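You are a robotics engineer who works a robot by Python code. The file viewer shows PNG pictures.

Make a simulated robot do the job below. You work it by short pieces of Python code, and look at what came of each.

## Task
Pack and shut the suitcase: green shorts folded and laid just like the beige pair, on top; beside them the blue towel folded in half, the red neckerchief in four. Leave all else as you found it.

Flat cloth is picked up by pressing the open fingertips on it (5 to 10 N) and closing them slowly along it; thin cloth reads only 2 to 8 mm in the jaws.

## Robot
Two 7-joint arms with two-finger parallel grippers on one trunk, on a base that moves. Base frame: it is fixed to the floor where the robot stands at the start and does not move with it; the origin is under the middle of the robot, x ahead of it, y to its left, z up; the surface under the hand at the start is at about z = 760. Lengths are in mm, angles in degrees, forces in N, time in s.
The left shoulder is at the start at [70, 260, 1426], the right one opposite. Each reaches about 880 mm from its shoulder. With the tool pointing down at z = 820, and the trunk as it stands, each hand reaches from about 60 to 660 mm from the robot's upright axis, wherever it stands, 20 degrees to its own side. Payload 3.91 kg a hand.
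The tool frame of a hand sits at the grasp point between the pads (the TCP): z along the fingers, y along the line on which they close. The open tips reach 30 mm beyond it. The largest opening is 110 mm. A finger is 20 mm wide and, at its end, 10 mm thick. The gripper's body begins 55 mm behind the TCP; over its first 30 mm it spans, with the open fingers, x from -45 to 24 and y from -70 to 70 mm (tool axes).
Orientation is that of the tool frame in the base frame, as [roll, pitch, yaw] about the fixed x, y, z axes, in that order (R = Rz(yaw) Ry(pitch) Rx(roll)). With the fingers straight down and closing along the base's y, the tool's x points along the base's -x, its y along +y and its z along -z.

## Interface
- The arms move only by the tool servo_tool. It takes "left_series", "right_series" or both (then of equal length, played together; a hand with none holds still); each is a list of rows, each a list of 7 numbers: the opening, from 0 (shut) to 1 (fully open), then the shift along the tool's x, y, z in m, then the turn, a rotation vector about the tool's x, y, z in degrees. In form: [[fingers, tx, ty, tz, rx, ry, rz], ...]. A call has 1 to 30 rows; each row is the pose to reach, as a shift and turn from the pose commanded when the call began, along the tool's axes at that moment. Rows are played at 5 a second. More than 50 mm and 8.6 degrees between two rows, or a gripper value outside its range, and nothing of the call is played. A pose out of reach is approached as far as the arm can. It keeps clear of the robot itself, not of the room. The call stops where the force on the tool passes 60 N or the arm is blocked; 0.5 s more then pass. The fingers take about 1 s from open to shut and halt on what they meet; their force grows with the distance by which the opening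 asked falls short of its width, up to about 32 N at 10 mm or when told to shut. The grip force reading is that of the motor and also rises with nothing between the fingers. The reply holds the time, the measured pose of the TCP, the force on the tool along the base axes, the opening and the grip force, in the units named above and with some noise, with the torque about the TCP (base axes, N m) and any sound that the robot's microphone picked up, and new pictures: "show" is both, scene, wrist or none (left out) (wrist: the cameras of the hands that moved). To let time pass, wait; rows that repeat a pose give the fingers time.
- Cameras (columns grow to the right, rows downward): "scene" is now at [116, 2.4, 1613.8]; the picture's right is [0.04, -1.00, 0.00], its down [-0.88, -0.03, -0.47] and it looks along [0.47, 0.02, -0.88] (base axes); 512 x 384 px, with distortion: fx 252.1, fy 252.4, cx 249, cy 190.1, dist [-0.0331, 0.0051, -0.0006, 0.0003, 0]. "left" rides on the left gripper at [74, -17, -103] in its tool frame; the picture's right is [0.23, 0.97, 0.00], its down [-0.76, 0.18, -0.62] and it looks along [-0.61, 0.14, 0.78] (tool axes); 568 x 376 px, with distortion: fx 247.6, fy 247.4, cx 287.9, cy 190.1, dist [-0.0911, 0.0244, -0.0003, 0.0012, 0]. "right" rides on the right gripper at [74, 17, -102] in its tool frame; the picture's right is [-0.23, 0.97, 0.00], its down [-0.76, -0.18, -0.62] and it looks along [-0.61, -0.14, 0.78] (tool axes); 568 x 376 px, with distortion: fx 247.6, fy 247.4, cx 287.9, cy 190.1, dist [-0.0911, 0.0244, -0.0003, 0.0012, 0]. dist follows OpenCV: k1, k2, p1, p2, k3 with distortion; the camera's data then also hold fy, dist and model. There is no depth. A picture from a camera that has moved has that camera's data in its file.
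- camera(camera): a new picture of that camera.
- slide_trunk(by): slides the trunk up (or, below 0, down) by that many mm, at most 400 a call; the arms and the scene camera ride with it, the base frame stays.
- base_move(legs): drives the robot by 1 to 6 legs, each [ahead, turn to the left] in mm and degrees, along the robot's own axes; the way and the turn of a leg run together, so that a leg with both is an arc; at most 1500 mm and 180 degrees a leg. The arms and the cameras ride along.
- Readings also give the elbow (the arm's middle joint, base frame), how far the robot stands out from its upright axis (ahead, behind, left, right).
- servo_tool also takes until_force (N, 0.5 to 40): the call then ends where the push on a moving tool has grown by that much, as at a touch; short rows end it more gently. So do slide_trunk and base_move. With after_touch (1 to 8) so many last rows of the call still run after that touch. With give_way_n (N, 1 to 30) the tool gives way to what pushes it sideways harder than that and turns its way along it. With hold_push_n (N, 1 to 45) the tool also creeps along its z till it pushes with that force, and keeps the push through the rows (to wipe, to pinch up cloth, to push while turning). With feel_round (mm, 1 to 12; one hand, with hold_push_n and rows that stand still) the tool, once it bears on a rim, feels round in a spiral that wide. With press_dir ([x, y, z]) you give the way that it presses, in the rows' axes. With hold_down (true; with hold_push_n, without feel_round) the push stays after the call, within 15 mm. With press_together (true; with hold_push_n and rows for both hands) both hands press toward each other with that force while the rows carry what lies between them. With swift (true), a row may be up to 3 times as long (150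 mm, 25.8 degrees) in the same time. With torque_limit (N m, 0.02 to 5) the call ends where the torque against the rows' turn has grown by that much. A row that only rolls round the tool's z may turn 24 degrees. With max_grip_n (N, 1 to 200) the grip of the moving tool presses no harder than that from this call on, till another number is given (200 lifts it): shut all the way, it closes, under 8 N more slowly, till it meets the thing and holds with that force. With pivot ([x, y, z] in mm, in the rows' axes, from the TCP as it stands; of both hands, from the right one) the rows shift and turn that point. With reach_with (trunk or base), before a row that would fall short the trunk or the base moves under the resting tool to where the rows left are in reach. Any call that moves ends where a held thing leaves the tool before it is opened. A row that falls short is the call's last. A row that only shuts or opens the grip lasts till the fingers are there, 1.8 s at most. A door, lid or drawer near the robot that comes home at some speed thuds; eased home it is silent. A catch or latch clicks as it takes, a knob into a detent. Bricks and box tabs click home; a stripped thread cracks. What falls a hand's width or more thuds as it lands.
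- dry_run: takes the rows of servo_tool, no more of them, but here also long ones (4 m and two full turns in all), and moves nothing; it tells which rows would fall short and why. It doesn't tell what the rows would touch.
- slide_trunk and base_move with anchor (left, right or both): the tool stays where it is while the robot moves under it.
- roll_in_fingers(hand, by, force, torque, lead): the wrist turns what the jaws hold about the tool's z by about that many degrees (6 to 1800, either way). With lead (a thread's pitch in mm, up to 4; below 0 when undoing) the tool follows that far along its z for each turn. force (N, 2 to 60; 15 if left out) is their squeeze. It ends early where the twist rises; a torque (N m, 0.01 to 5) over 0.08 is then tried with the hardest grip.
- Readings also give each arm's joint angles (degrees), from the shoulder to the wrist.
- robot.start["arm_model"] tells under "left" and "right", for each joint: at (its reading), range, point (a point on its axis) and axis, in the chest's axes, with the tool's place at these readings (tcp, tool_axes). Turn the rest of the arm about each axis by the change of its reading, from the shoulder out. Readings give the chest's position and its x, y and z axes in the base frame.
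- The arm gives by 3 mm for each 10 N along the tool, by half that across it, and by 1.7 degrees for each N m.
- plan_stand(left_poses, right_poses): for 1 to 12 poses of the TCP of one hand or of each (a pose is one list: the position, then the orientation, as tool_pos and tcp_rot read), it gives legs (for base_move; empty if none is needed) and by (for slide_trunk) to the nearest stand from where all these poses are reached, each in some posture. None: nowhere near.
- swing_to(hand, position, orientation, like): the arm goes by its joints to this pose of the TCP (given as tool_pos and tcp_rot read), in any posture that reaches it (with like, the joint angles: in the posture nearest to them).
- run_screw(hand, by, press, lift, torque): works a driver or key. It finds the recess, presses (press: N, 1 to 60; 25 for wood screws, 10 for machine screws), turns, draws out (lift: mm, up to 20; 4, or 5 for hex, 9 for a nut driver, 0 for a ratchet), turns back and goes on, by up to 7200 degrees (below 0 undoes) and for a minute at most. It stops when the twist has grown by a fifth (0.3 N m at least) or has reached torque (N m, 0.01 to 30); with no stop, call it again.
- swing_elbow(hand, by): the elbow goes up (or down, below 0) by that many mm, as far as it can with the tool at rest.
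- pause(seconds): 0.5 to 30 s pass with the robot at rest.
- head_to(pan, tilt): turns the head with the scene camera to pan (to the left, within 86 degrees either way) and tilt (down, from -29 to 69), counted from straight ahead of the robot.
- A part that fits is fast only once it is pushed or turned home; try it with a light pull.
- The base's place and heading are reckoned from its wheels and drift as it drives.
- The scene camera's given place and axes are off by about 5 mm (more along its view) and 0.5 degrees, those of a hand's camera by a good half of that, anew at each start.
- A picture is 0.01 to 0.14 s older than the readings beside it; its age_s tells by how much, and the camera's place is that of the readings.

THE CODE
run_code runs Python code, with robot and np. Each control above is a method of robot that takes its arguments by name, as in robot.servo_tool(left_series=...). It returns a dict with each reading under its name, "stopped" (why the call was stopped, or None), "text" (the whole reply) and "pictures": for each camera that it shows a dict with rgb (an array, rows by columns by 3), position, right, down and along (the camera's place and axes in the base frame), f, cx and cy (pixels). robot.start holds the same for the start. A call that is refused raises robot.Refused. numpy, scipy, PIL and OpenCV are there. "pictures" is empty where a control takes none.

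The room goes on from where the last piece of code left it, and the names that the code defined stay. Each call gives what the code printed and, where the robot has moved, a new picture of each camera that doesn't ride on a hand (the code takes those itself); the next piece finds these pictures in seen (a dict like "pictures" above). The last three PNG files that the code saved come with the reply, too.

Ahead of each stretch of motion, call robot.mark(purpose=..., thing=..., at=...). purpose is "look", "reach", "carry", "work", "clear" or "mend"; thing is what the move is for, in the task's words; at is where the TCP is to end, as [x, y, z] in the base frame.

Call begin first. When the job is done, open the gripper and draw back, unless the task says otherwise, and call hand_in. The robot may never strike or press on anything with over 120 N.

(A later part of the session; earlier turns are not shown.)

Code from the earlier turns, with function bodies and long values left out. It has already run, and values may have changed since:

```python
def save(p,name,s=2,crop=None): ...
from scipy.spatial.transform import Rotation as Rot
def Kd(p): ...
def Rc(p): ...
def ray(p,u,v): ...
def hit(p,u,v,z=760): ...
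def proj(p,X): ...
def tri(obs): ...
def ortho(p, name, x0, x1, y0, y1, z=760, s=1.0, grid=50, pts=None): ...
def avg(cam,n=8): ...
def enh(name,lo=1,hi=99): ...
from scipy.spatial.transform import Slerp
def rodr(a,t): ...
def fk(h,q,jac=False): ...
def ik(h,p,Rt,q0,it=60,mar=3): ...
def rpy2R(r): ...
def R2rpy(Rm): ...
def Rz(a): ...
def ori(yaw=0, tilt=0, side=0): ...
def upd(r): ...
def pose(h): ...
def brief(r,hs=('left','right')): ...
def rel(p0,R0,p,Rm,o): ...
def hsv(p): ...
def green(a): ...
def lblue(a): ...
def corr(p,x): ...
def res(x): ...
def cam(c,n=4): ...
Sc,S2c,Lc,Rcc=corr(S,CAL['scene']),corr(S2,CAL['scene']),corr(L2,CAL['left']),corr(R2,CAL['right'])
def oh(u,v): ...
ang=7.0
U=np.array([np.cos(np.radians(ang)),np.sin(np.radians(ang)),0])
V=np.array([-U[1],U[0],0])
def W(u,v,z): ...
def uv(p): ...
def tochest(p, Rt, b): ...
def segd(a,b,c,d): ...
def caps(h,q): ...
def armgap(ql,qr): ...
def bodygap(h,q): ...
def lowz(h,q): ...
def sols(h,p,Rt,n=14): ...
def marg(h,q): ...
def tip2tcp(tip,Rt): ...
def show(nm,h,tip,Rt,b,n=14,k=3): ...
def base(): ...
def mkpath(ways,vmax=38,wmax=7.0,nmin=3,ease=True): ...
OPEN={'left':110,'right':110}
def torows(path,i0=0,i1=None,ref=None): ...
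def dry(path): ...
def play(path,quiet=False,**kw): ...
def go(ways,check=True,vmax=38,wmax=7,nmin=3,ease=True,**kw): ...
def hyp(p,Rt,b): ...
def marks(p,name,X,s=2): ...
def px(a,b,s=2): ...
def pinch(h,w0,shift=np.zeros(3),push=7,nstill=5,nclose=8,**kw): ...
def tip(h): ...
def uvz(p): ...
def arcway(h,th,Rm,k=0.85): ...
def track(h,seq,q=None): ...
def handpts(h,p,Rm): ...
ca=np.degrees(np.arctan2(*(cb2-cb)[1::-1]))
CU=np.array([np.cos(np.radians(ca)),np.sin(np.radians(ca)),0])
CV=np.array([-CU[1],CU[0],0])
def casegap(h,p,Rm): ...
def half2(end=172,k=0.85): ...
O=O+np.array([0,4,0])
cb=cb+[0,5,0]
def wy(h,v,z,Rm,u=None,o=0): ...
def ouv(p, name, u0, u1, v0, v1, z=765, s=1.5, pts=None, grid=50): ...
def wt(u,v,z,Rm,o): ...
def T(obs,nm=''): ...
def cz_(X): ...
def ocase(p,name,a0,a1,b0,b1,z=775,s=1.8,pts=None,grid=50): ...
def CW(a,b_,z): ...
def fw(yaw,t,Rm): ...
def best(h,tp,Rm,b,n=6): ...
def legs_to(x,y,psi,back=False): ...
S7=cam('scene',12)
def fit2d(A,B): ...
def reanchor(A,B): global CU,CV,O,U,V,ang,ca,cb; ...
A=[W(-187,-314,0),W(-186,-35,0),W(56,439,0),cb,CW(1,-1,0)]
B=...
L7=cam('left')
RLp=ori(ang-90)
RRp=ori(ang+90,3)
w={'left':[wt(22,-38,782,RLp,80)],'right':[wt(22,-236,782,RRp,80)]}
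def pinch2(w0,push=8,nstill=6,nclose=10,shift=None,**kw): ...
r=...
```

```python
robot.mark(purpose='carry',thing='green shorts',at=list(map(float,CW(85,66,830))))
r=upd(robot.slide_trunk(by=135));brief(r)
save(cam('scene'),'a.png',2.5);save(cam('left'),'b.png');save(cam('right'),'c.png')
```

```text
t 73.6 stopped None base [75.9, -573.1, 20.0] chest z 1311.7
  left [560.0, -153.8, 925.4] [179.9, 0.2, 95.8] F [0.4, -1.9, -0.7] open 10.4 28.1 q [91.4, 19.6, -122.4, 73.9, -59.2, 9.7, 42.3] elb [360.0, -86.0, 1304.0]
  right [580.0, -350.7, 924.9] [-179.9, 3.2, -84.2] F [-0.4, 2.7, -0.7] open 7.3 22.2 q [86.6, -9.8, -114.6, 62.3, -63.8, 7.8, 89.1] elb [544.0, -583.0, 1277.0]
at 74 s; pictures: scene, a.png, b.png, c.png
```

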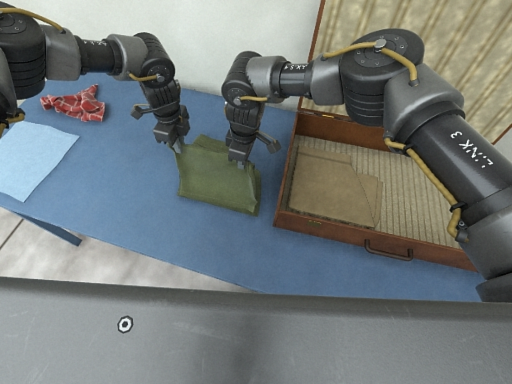

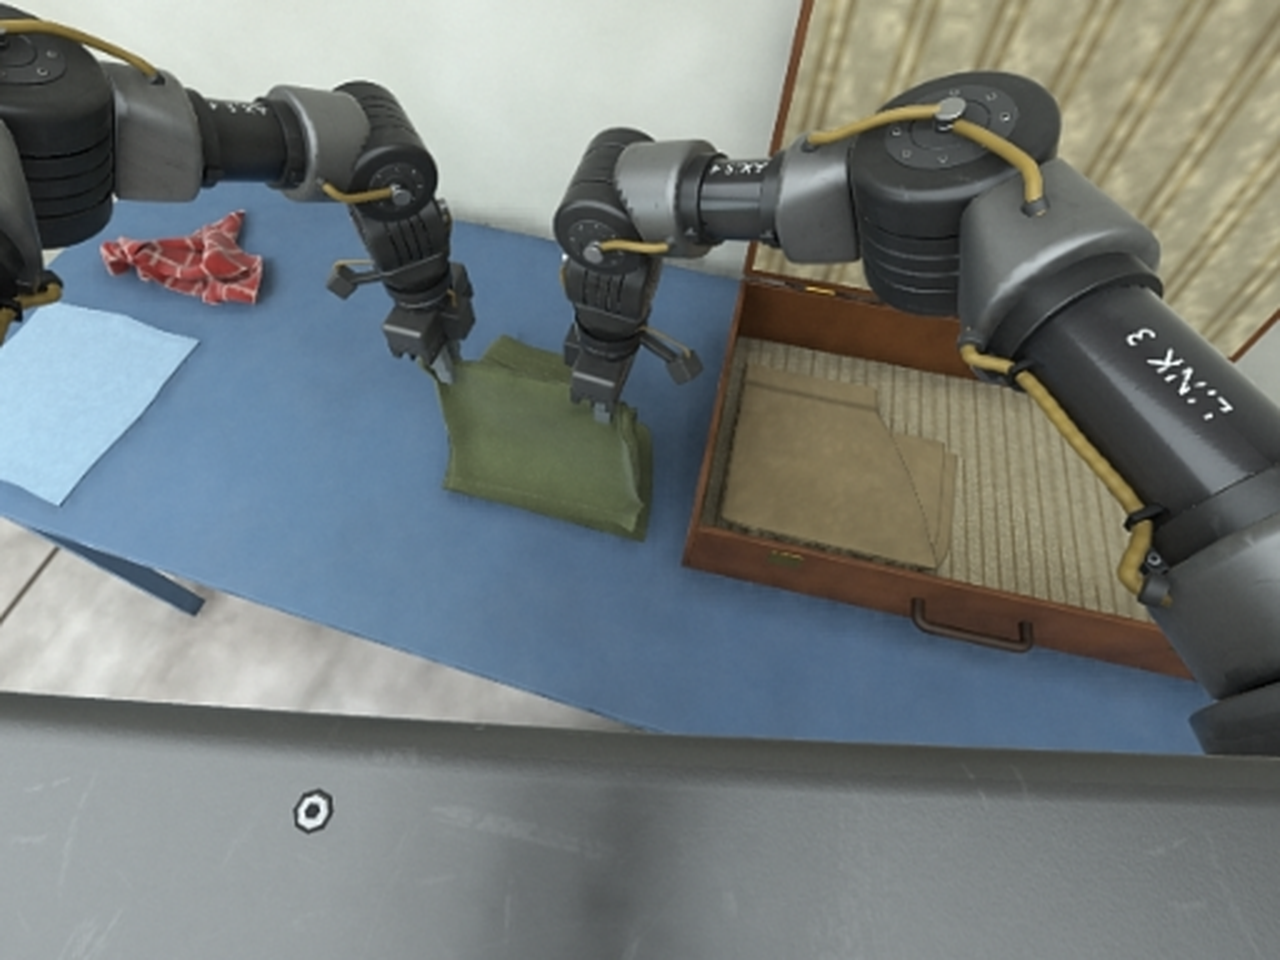

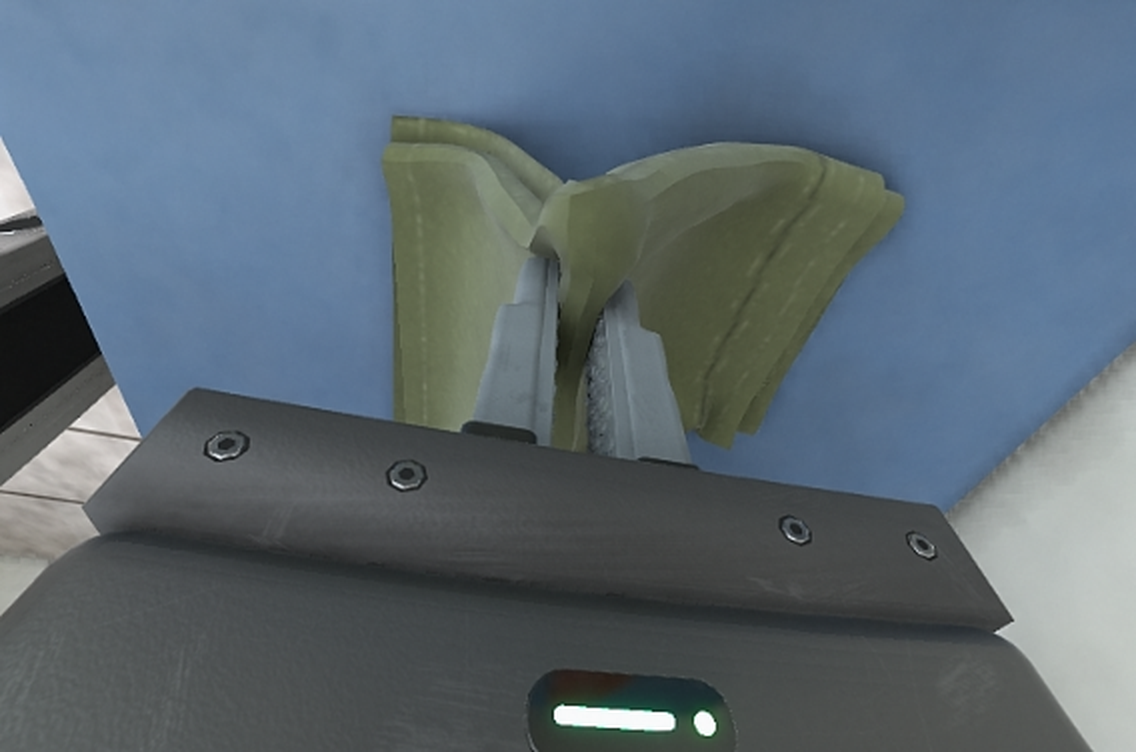

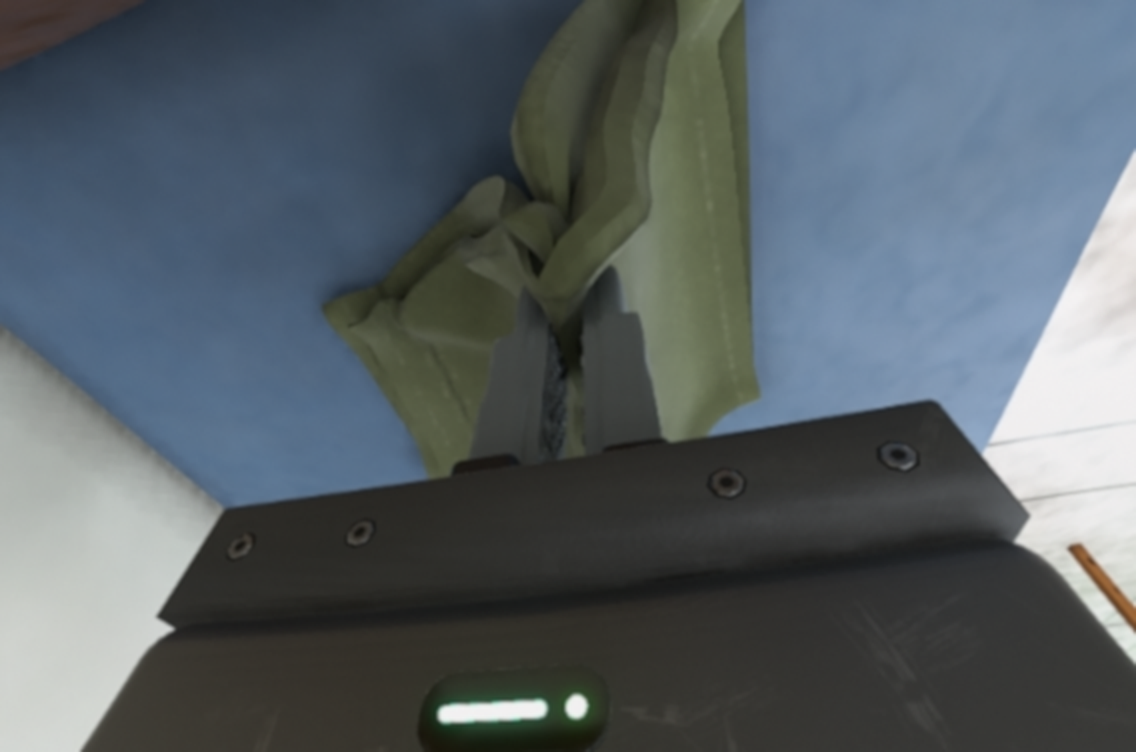

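```python
b=base();B3=(b[0],b[1],-4,b[3])
def layR(h,t): return fw(ca,t,ori(ca-90) if h=='left' else ori(ca+90,3))
BL={'left':70,'right':264}
def lay(h,a,z,t,o=0): Rm=layR(h,t);return (tip2tcp(CW(a,BL[h],z),Rm),Rm,o)
w={}
for h in BL:
    p,Rm,_=lay(h,255,1155,25);p,Rm=hyp(p,Rm,B3);p0,R0=pose(h);sl=Slerp([0,1],Rot.from_matrix([R0,Rm]))
    w[h]=[(p0+[0,0,130]+(p-p0)*[.08,.08,0],sl(.25).as_matrix(),0),(p0+[0,0,235]+(p-p0)*[.45,.45,0],sl(.65).as_matrix(),0),(p,Rm,0)]
    seq=[(p_,R_,b) for p_,R_,_ in w[h]]+[(*lay(h,a,z,t)[:2],B3) for a,z,t in((255,1155,25),(340,1080,25),(345,1022,25),(260,950,25),(180,880,23),(98,812,20))]
    print(h,[(round(e,1),round(marg(h,q))) for q,e in track(h,seq)],p.round())
path=mkpath(w,vmax=28);print(dry(path))
d=[np.linalg.norm((a[0]+a[1][:,2]*30)-(c[0]+c[1][:,2]*30)) for a,c in zip(path['left'],path['right'])];print(np.round(d))
```

```text
left [(0.0, 16), (0.0, 10), (0.4, 9), (0.4, 9), (0.2, 19), (0.1, 20), (0.2, 22), (0.3, 22), (0.2, 21)] [ 665. -262. 1182.]
right [(0.0, 14), (0.0, 16), (0.0, 25), (0.0, 25), (0.1, 15), (0.2, 12), (0.0, 32), (0.0, 35), (0.2, 35)] [ 771. -427. 1182.]
every row is in reach
[196. 196. 196. 195. 195. 195. 194. 193. 192. 191. 190. 190. 190. 190.
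 192. 193. 194.]
at 74 s; pictures: scene
```

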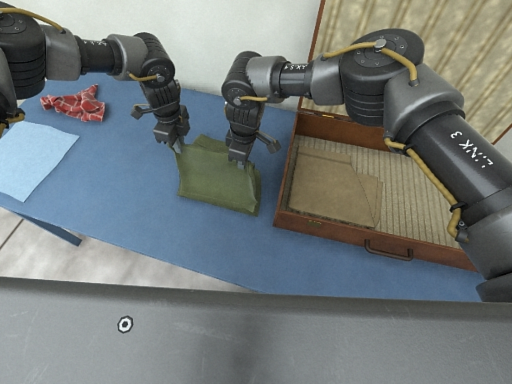

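```python
r=play(path)
save(cam('left'),'c.png')
Sx=cam('scene')
if r['left_opening']>4 and r['right_opening']>4:
    r=upd(robot.base_move(legs=[[0,-24.5]]));brief(r)
print(cz_(tip('left')),cz_(tip('right')))
S8=cam('scene');save(S8,'a.png',2.5);L8=cam('left');R8=cam('right');save(L8,'b.png');save(R8,'c.png')
```

```text
t 78.0 stopped None base [75.9, -573.1, 20.0] chest z 1311.6
  left [665.4, -263.2, 1182.7] [155.0, -0.3, 122.7] F [1.0, -0.1, -0.6] open 9.9 26.7 q [116.6, 3.0, -117.0, 77.0, -69.6, 6.5, 85.9] elb [379.0, -195.0, 1469.0]
  right [771.1, -426.1, 1183.2] [-155.3, 2.4, -56.0] F [0.0, 1.0, -0.6] open 7.1 22.3 q [112.2, 9.8, -113.3, 69.3, -60.3, 10.6, 50.5] elb [576.0, -708.0, 1443.0]
  # left joints allow a turn about the tool's z of: [270.0, -90.0]
  # right joints allow a turn about the tool's z of: [130.0, -240.0]
  rows 17 err {'left': [0.6, -0.9, 0.5], 'right': [0.4, 0.6, 1.0]}
t 81.3 stopped None base [77.7, -576.8, -4.5] chest z 1311.6
  left [742.0, -539.6, 1183.0] [155.0, -0.4, 98.0] F [0.7, -0.4, -1.2] open 10.0 27.0 q [116.6, 3.1, -116.9, 77.0, -69.6, 6.4, 85.9] elb [510.0, -357.0, 1469.0]
  right [769.2, -732.0, 1182.6] [-155.3, 2.4, -80.6] F [0.2, 0.7, -0.5] open 7.1 21.5 q [112.2, 9.9, -113.2, 69.5, -60.4, 10.4, 50.5] elb [475.0, -906.0, 1443.0]
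[ 255.    81.  1155.8] [ 252.3  274.  1155.4]
at 83 s; pictures: scene, a.png, b.png, c.png
```

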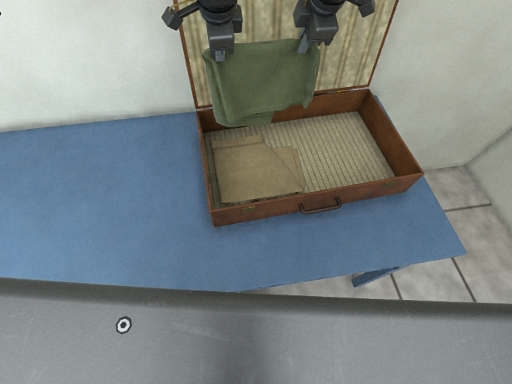

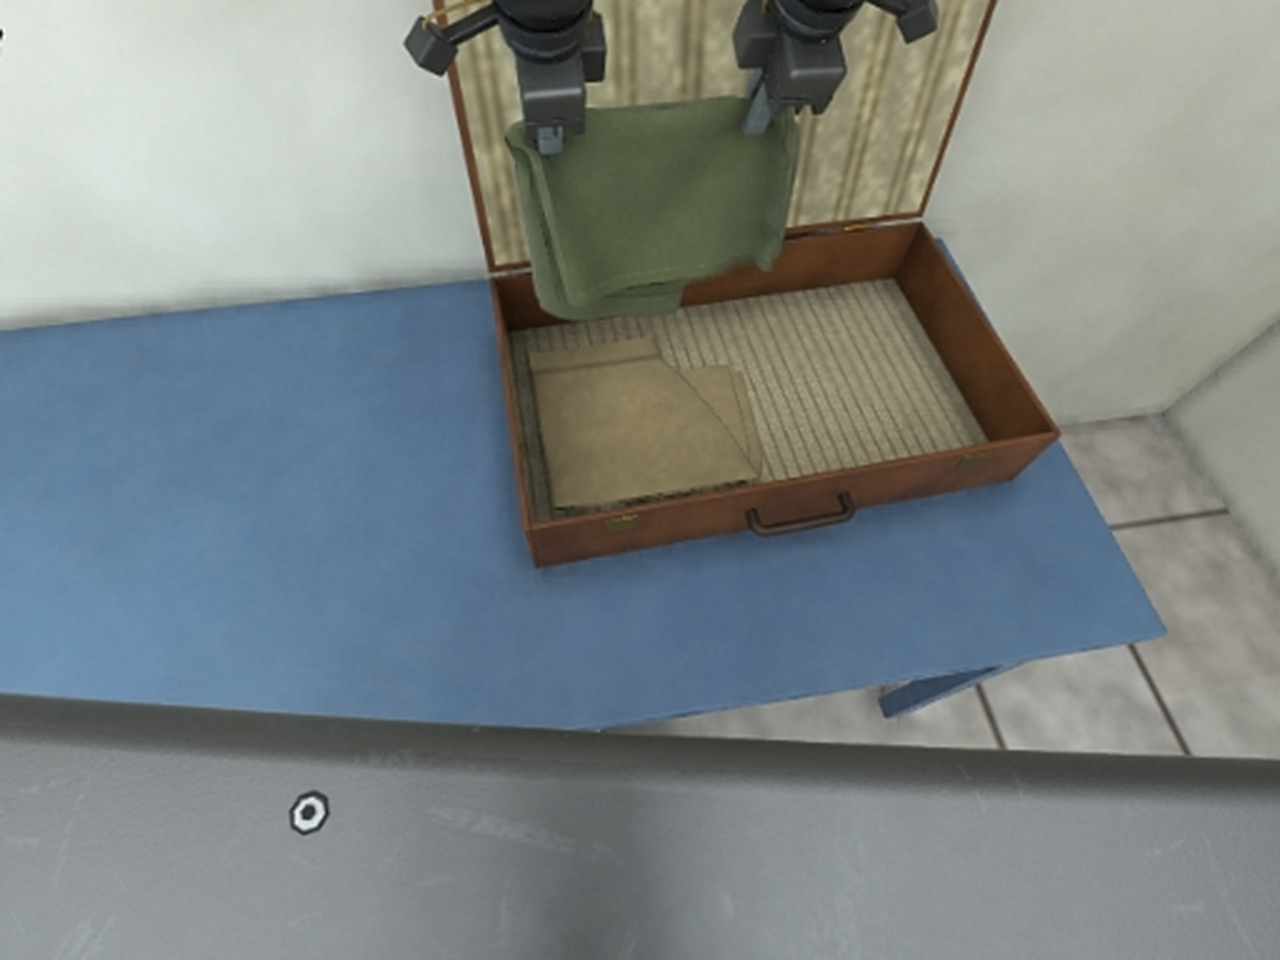

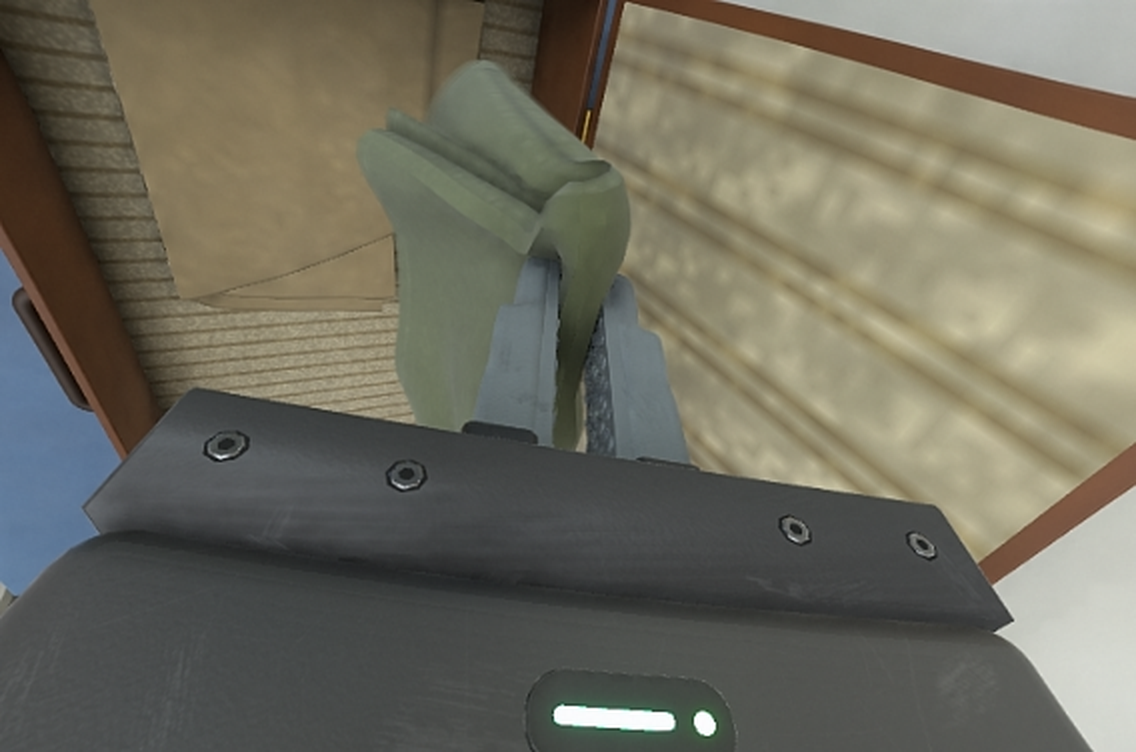

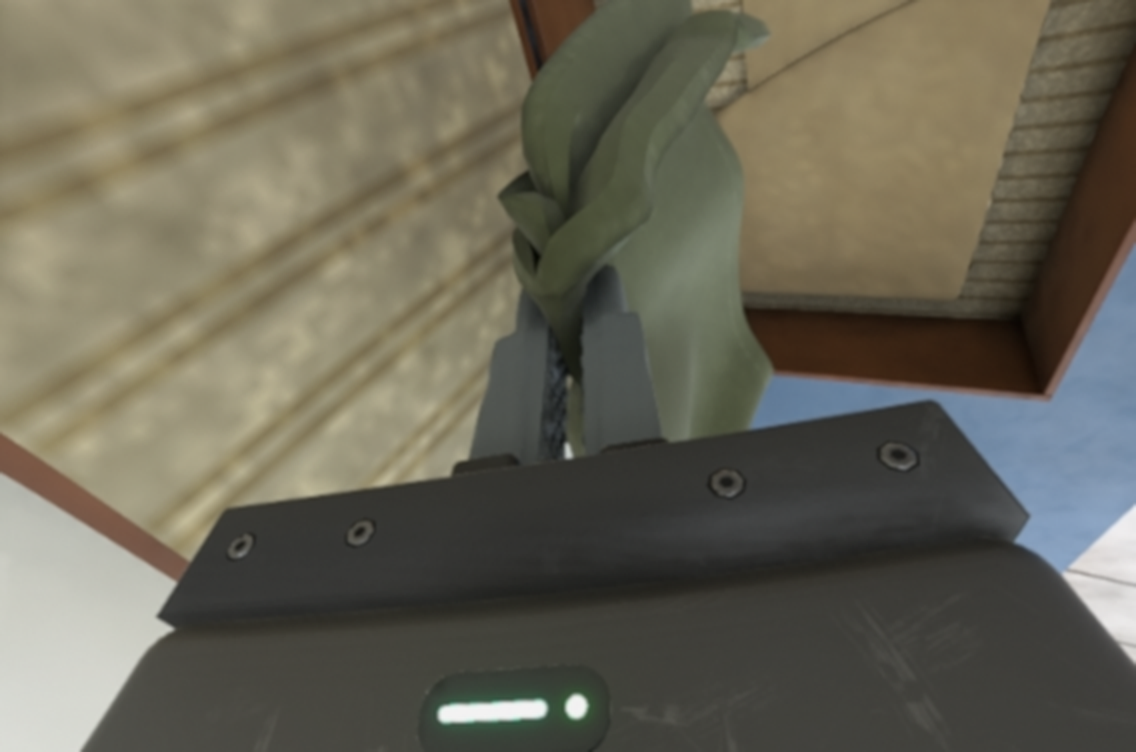

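```python
T([(S8,*px(528,527,2.5)),(R8,*px(1050,400))],'FL top')
T([(S8,*px(553,506,2.5)),(R8,*px(960,298))],'beige FL')
T([(S8,*px(682,371,2.5)),(R8,*px(747,91)),(L8,*px(393,234))],'beige notch')
T([(S8,*px(729,365,2.5)),(L8,*px(394,297))],'beige hem')
T([(L8,*px(180,297)),(S8,*px(754,480,2.5))],'beige FR')
print('rim',[cz_(hit(S8,*px(*p,2.5),875)) for p in((528,527),(1060,433),(924,222),(490,276))])
T([(S8,*px(574,307,2.5)),(L8,*px(362,142)),(R8,*px(772,372))],'hem inner')
T([(S8,*px(550,316,2.5)),(L8,*px(478,62))],'waist spine')
T([(S8,*px(767,271,2.5)),(R8,*px(768,33))],'hem outer')
for p in((624,3),(1136,100),(1136,490),(1000,585),(600,130)): print(ray(L8,*px(*p)).round(2),end=' ')
ocase(L8,'a.png',-30,450,-30,500,z=780);ocase(R8,'b.png',-30,450,-30,500,z=780);ocase(S8,'c.png',-30,450,-30,700,z=780)
```

```text
FL top [ 494.7 -493.9  870.8] case [  4.9  -1.9 870.8] [0.7 0.7]
beige FL [ 565.9 -514.9  776. ] case [ 72.   29.8 776. ] [3.3 3.3]
beige notch [ 788.1 -692.4  771.1] case [264.5 239.1 771.1] [4.2 4.2 4.3]
beige hem [ 797.3 -766.1  770.4] case [262.4 313.3 770.4] [1.8 1.8]
beige FR [ 597.3 -775.8  779.5] case [ 63.3 292.4 779.5] [0.2 0.2]
rim [array([  2.3,  -1.1, 875. ]), array([ 10. , 646.6, 875. ]), array([400.1, 643.8, 875. ]), array([396. , -10.6, 875. ])]
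hem inner [ 718.9 -551.3  973.4] case [217.7  89.  973.4] [1.8 3.3 2.7]
waist spine [ 798.9 -508.5  876.8] case [303.3  59.  876.8] [3.3 3.3]
hem outer [ 755.  -771.7  990.6] case [219.7 312.4 990.6] [0.8 0.8]
[ 0.48  0.09 -0.87] [ 0.93  0.21 -0.31] [ 0.98 -0.19  0.01] [ 0.92 -0.4   0.01] [ 0.51 -0.11 -0.85]
at 83 s; pictures: a.png, b.png, c.png
```

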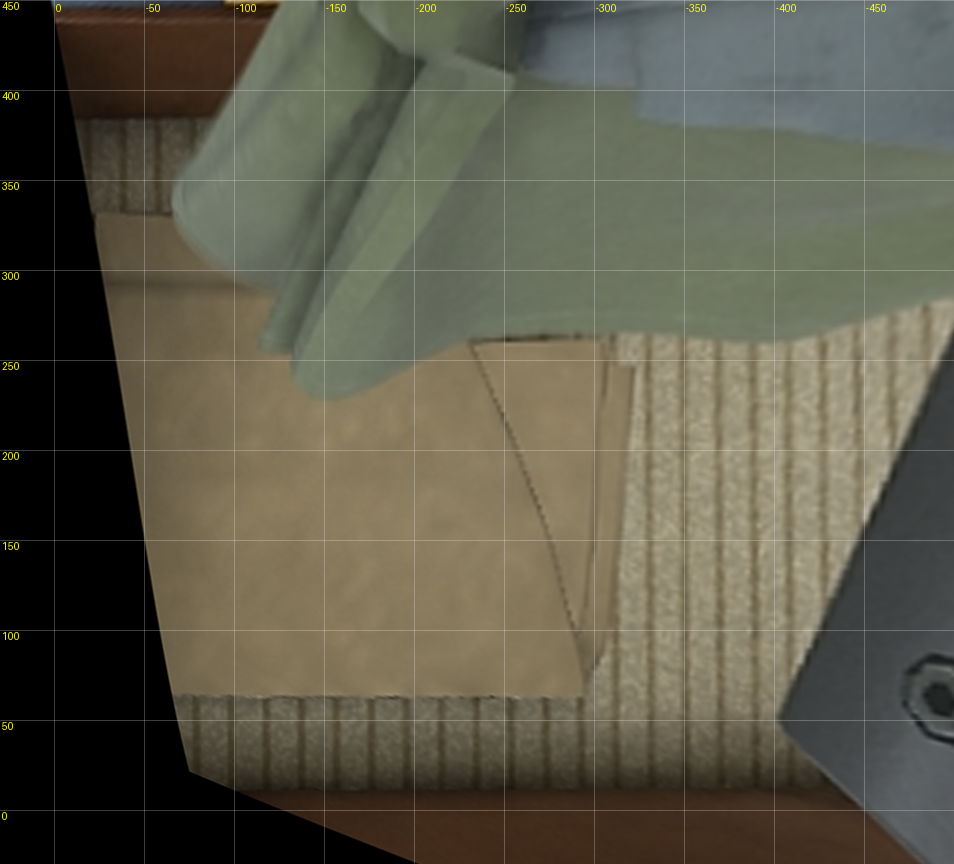

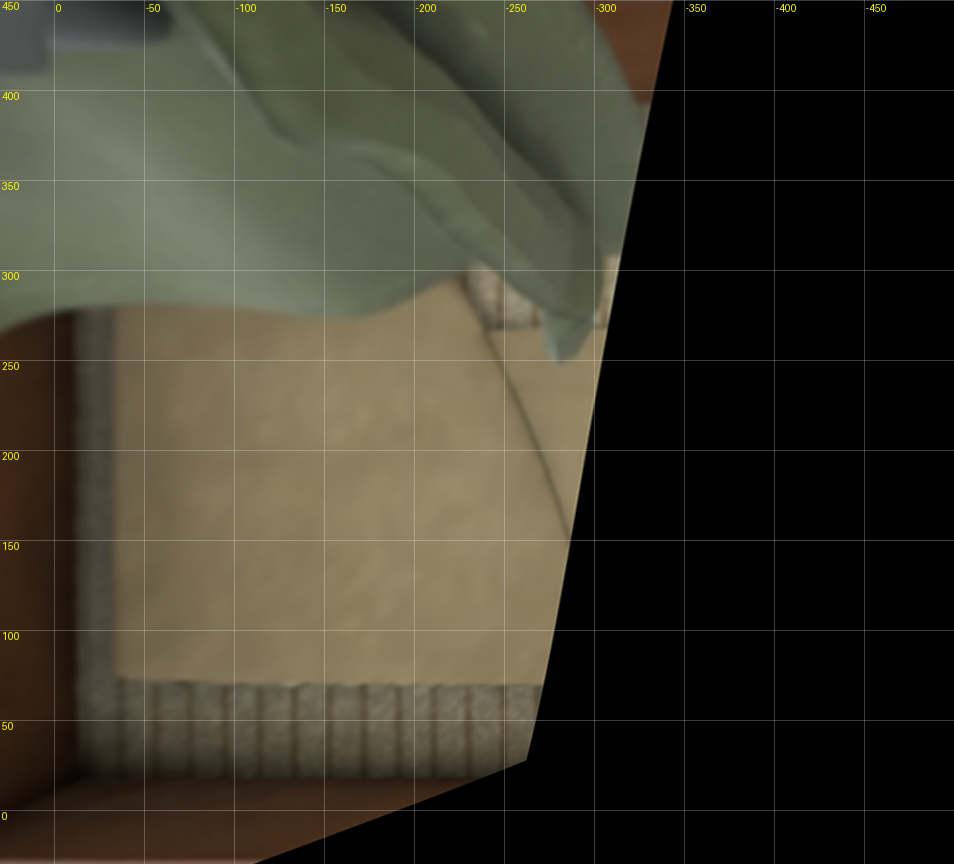

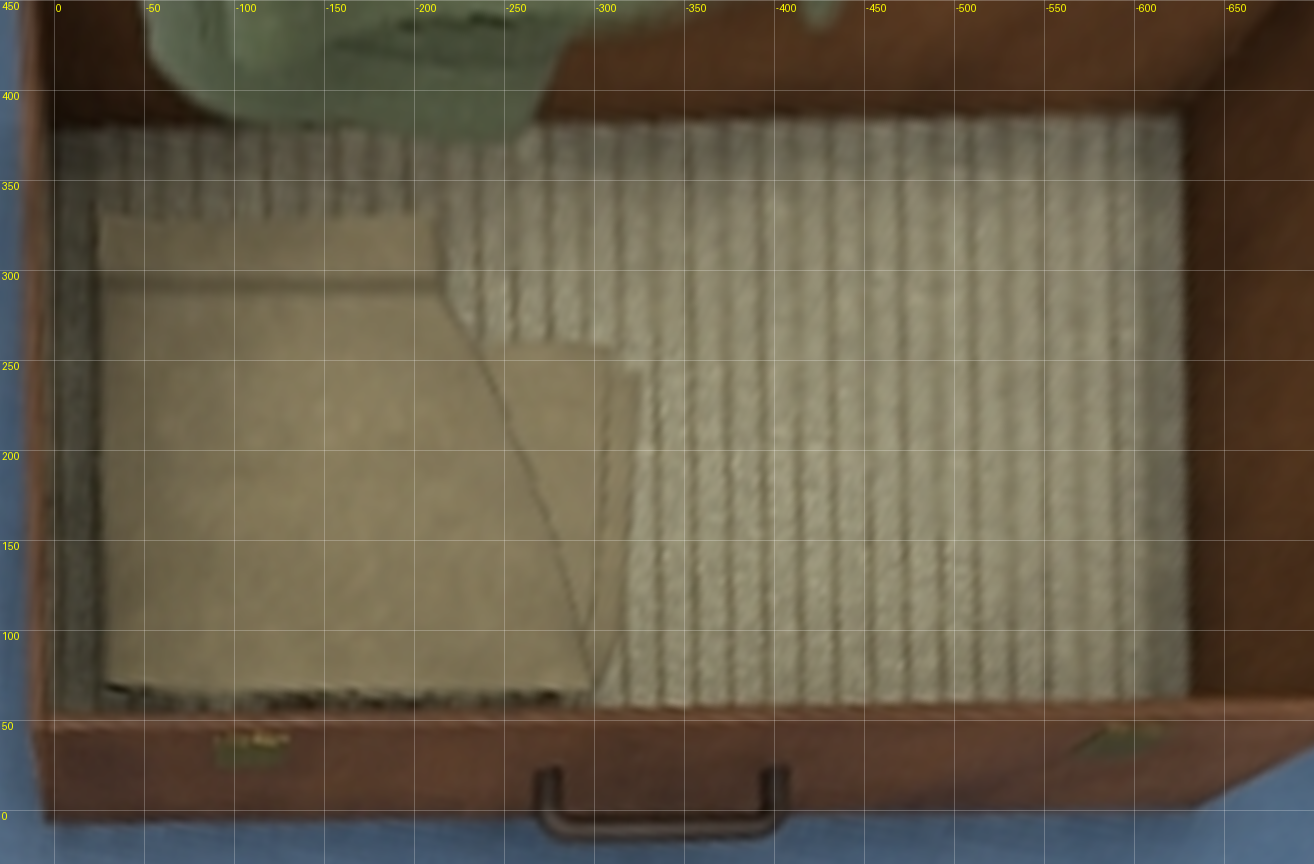

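```python
BL={'left':71,'right':264}
def lays(L): return {h:[lay(h,*x) for x in L] for h in BL}
r=go(lays([(310,1105,25),(335,1045,25),(333,1018,25),(312,975,25)]),vmax=22)
S9=cam('scene');save(S9,'a.png',5,(150,20,380,240));L9=cam('left');R9=cam('right');save(L9,'b.png');save(R9,'c.png')
```

```text
t 87.0 stopped None base [77.7, -576.8, -4.5] chest z 1312.4
  left [797.4, -520.3, 1002.1] [155.0, 0.2, 98.7] F [0.9, -0.5, -0.5] open 10.0 27.2 q [95.2, 1.0, -122.6, 58.5, -57.2, -3.1, 75.3] elb [542.0, -372.0, 1330.0]
  right [826.5, -712.6, 1002.4] [-154.9, 2.7, -80.0] F [0.6, 1.3, -0.5] open 7.1 21.7 q [90.8, -1.6, -120.1, 40.6, -46.9, 10.5, 38.9] elb [504.0, -834.0, 1302.0]
  # left joints allow a turn about the tool's z of: [260.0, -300.0]
  # right joints allow a turn about the tool's z of: [300.0, -230.0]
  rows 12 err {'left': [0.6, 0.7, -0.1], 'right': [-0.0, 0.7, 0.2]}
at 88 s; pictures: scene, a.png, b.png, c.png
```

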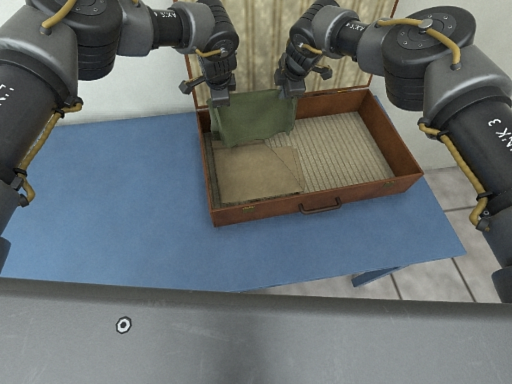

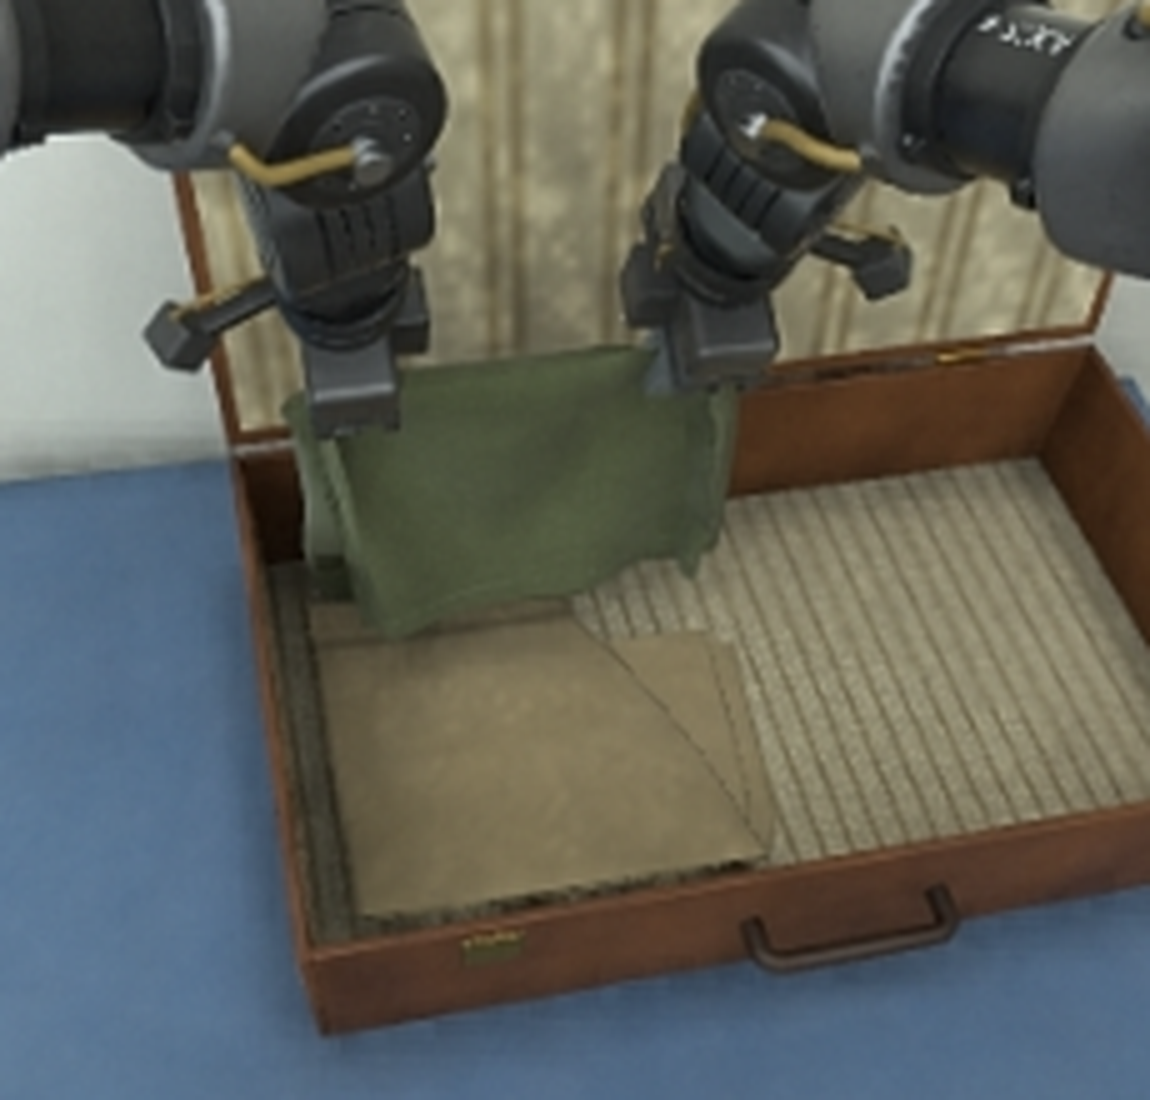

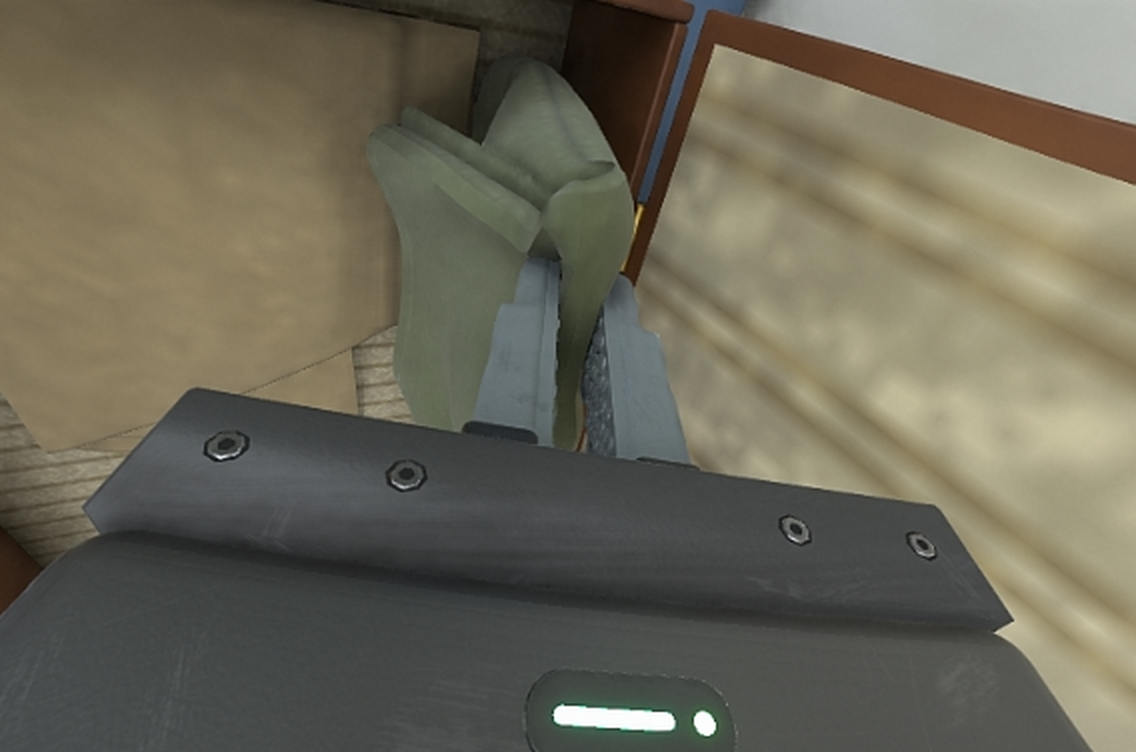

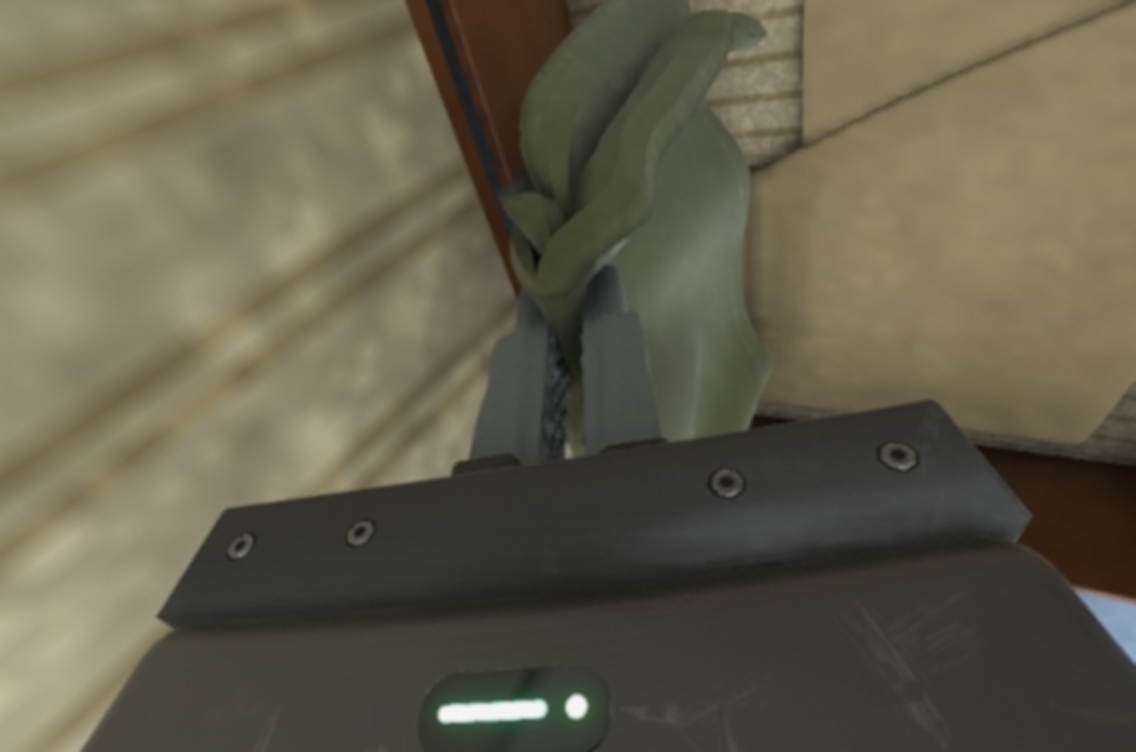

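```python
def onplane(p,u,v,P0,n):
    r_=ray(p,u,v);o=np.array(p['position']);return o+r_*((P0-o)@n)/(r_@n)
for p,pts in((S8,((490,268),(436,10))),(L9,((709,10),(1136,128))),(L8,((760,10),(1136,100)))):
    print([cz_(onplane(p,*px(*q,2.5 if p is S8 else 2),CW(0,-8,0),CV)) for q in pts])
print([cz_(onplane(S8,*px(*q,2.5),CW(0,645,0),CV)) for q in((924,216),(997,2))])
X=onplane(S2c,*px(482,215,3),np.array([484,-500,0])+np.array([-.174,.985,0])*6,np.array([-.174,.985,0]));print(X,(X-[484,-500,0])@[.985,.174,0])
w=lays([(340,1015,25),(372,1035,25),(376,1022,25)]);print(dry(mkpath(w,vmax=15)))
```

```text
[array([392.2,  -8. , 892.3]), array([ 417.7,   -8. , 1196.6])]
[array([332. ,  -8. , 969.3]), array([ 346.2,   -8. , 1054.8])]
[array([ 370.4,   -8. , 1063.3]), array([ 402. ,   -8. , 1197.1])]
[array([407.5, 645. , 879.9]), array([ 458.1,  645. , 1145.7])]
[ 938.28270716 -413.65665274 1270.16810022] 462.49220897749524
right hand would fall short: row 6, 7, 8 (row 6: the arm is stretched; short by 5.0 mm and 0.0 degrees; no clear posture reaches the last pose from here; it does with the base 100.0 mm ahead and 0.0 to the left; it does with the tool turned by [5.0, -30.0, -1.0] degrees about the base axes; with reach_with the robot looks for a place from which the rows are in reach)
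at 88 s; pictures: scene
```

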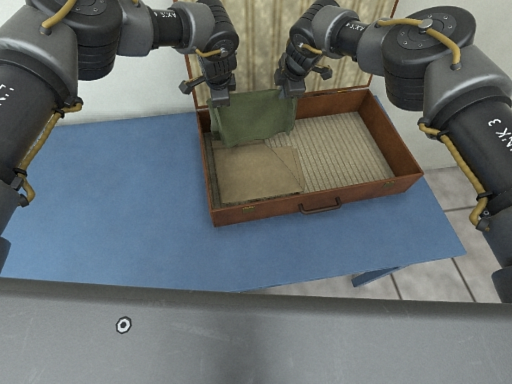

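```python
robot.mark(purpose='mend',thing='green shorts (waistband curled under)',at=list(map(float,lay('left',372,1012,32)[0])))
w=lays([(335,1018,28),(362,1036,32),(375,1026,33),(370,1010,33),(345,998,32)])
r=go(w,vmax=13)
S9=cam('scene');save(S9,'a.png',5,(150,20,380,240));L9=cam('left');R9=cam('right');save(L9,'b.png');save(R9,'c.png')
```

```text
t 90.6 stopped None base [77.7, -576.8, -4.5] chest z 1311.8
  left [825.9, -517.0, 1023.3] [148.0, -0.3, 99.0] F [1.1, -0.4, -0.5] open 10.0 27.2 q [94.9, 0.9, -120.0, 55.5, -57.5, -9.9, 71.9] elb [542.0, -373.0, 1329.0]
  right [855.9, -708.5, 1023.3] [-147.8, 2.5, -79.7] F [0.7, 1.1, -0.4] open 7.1 22.2 q [89.6, -1.6, -114.3, 36.8, -44.7, 4.7, 33.3] elb [504.0, -832.0, 1296.0]
  # left joints allow a turn about the tool's z of: [260.0, -290.0]
  # right joints allow a turn about the tool's z of: [300.0, -230.0]
  rows 13 err {'left': [-0.3, -0.6, -0.1], 'right': [-0.1, 0.2, -0.1]}
at 92 s; pictures: scene, a.png, b.png, c.png
```

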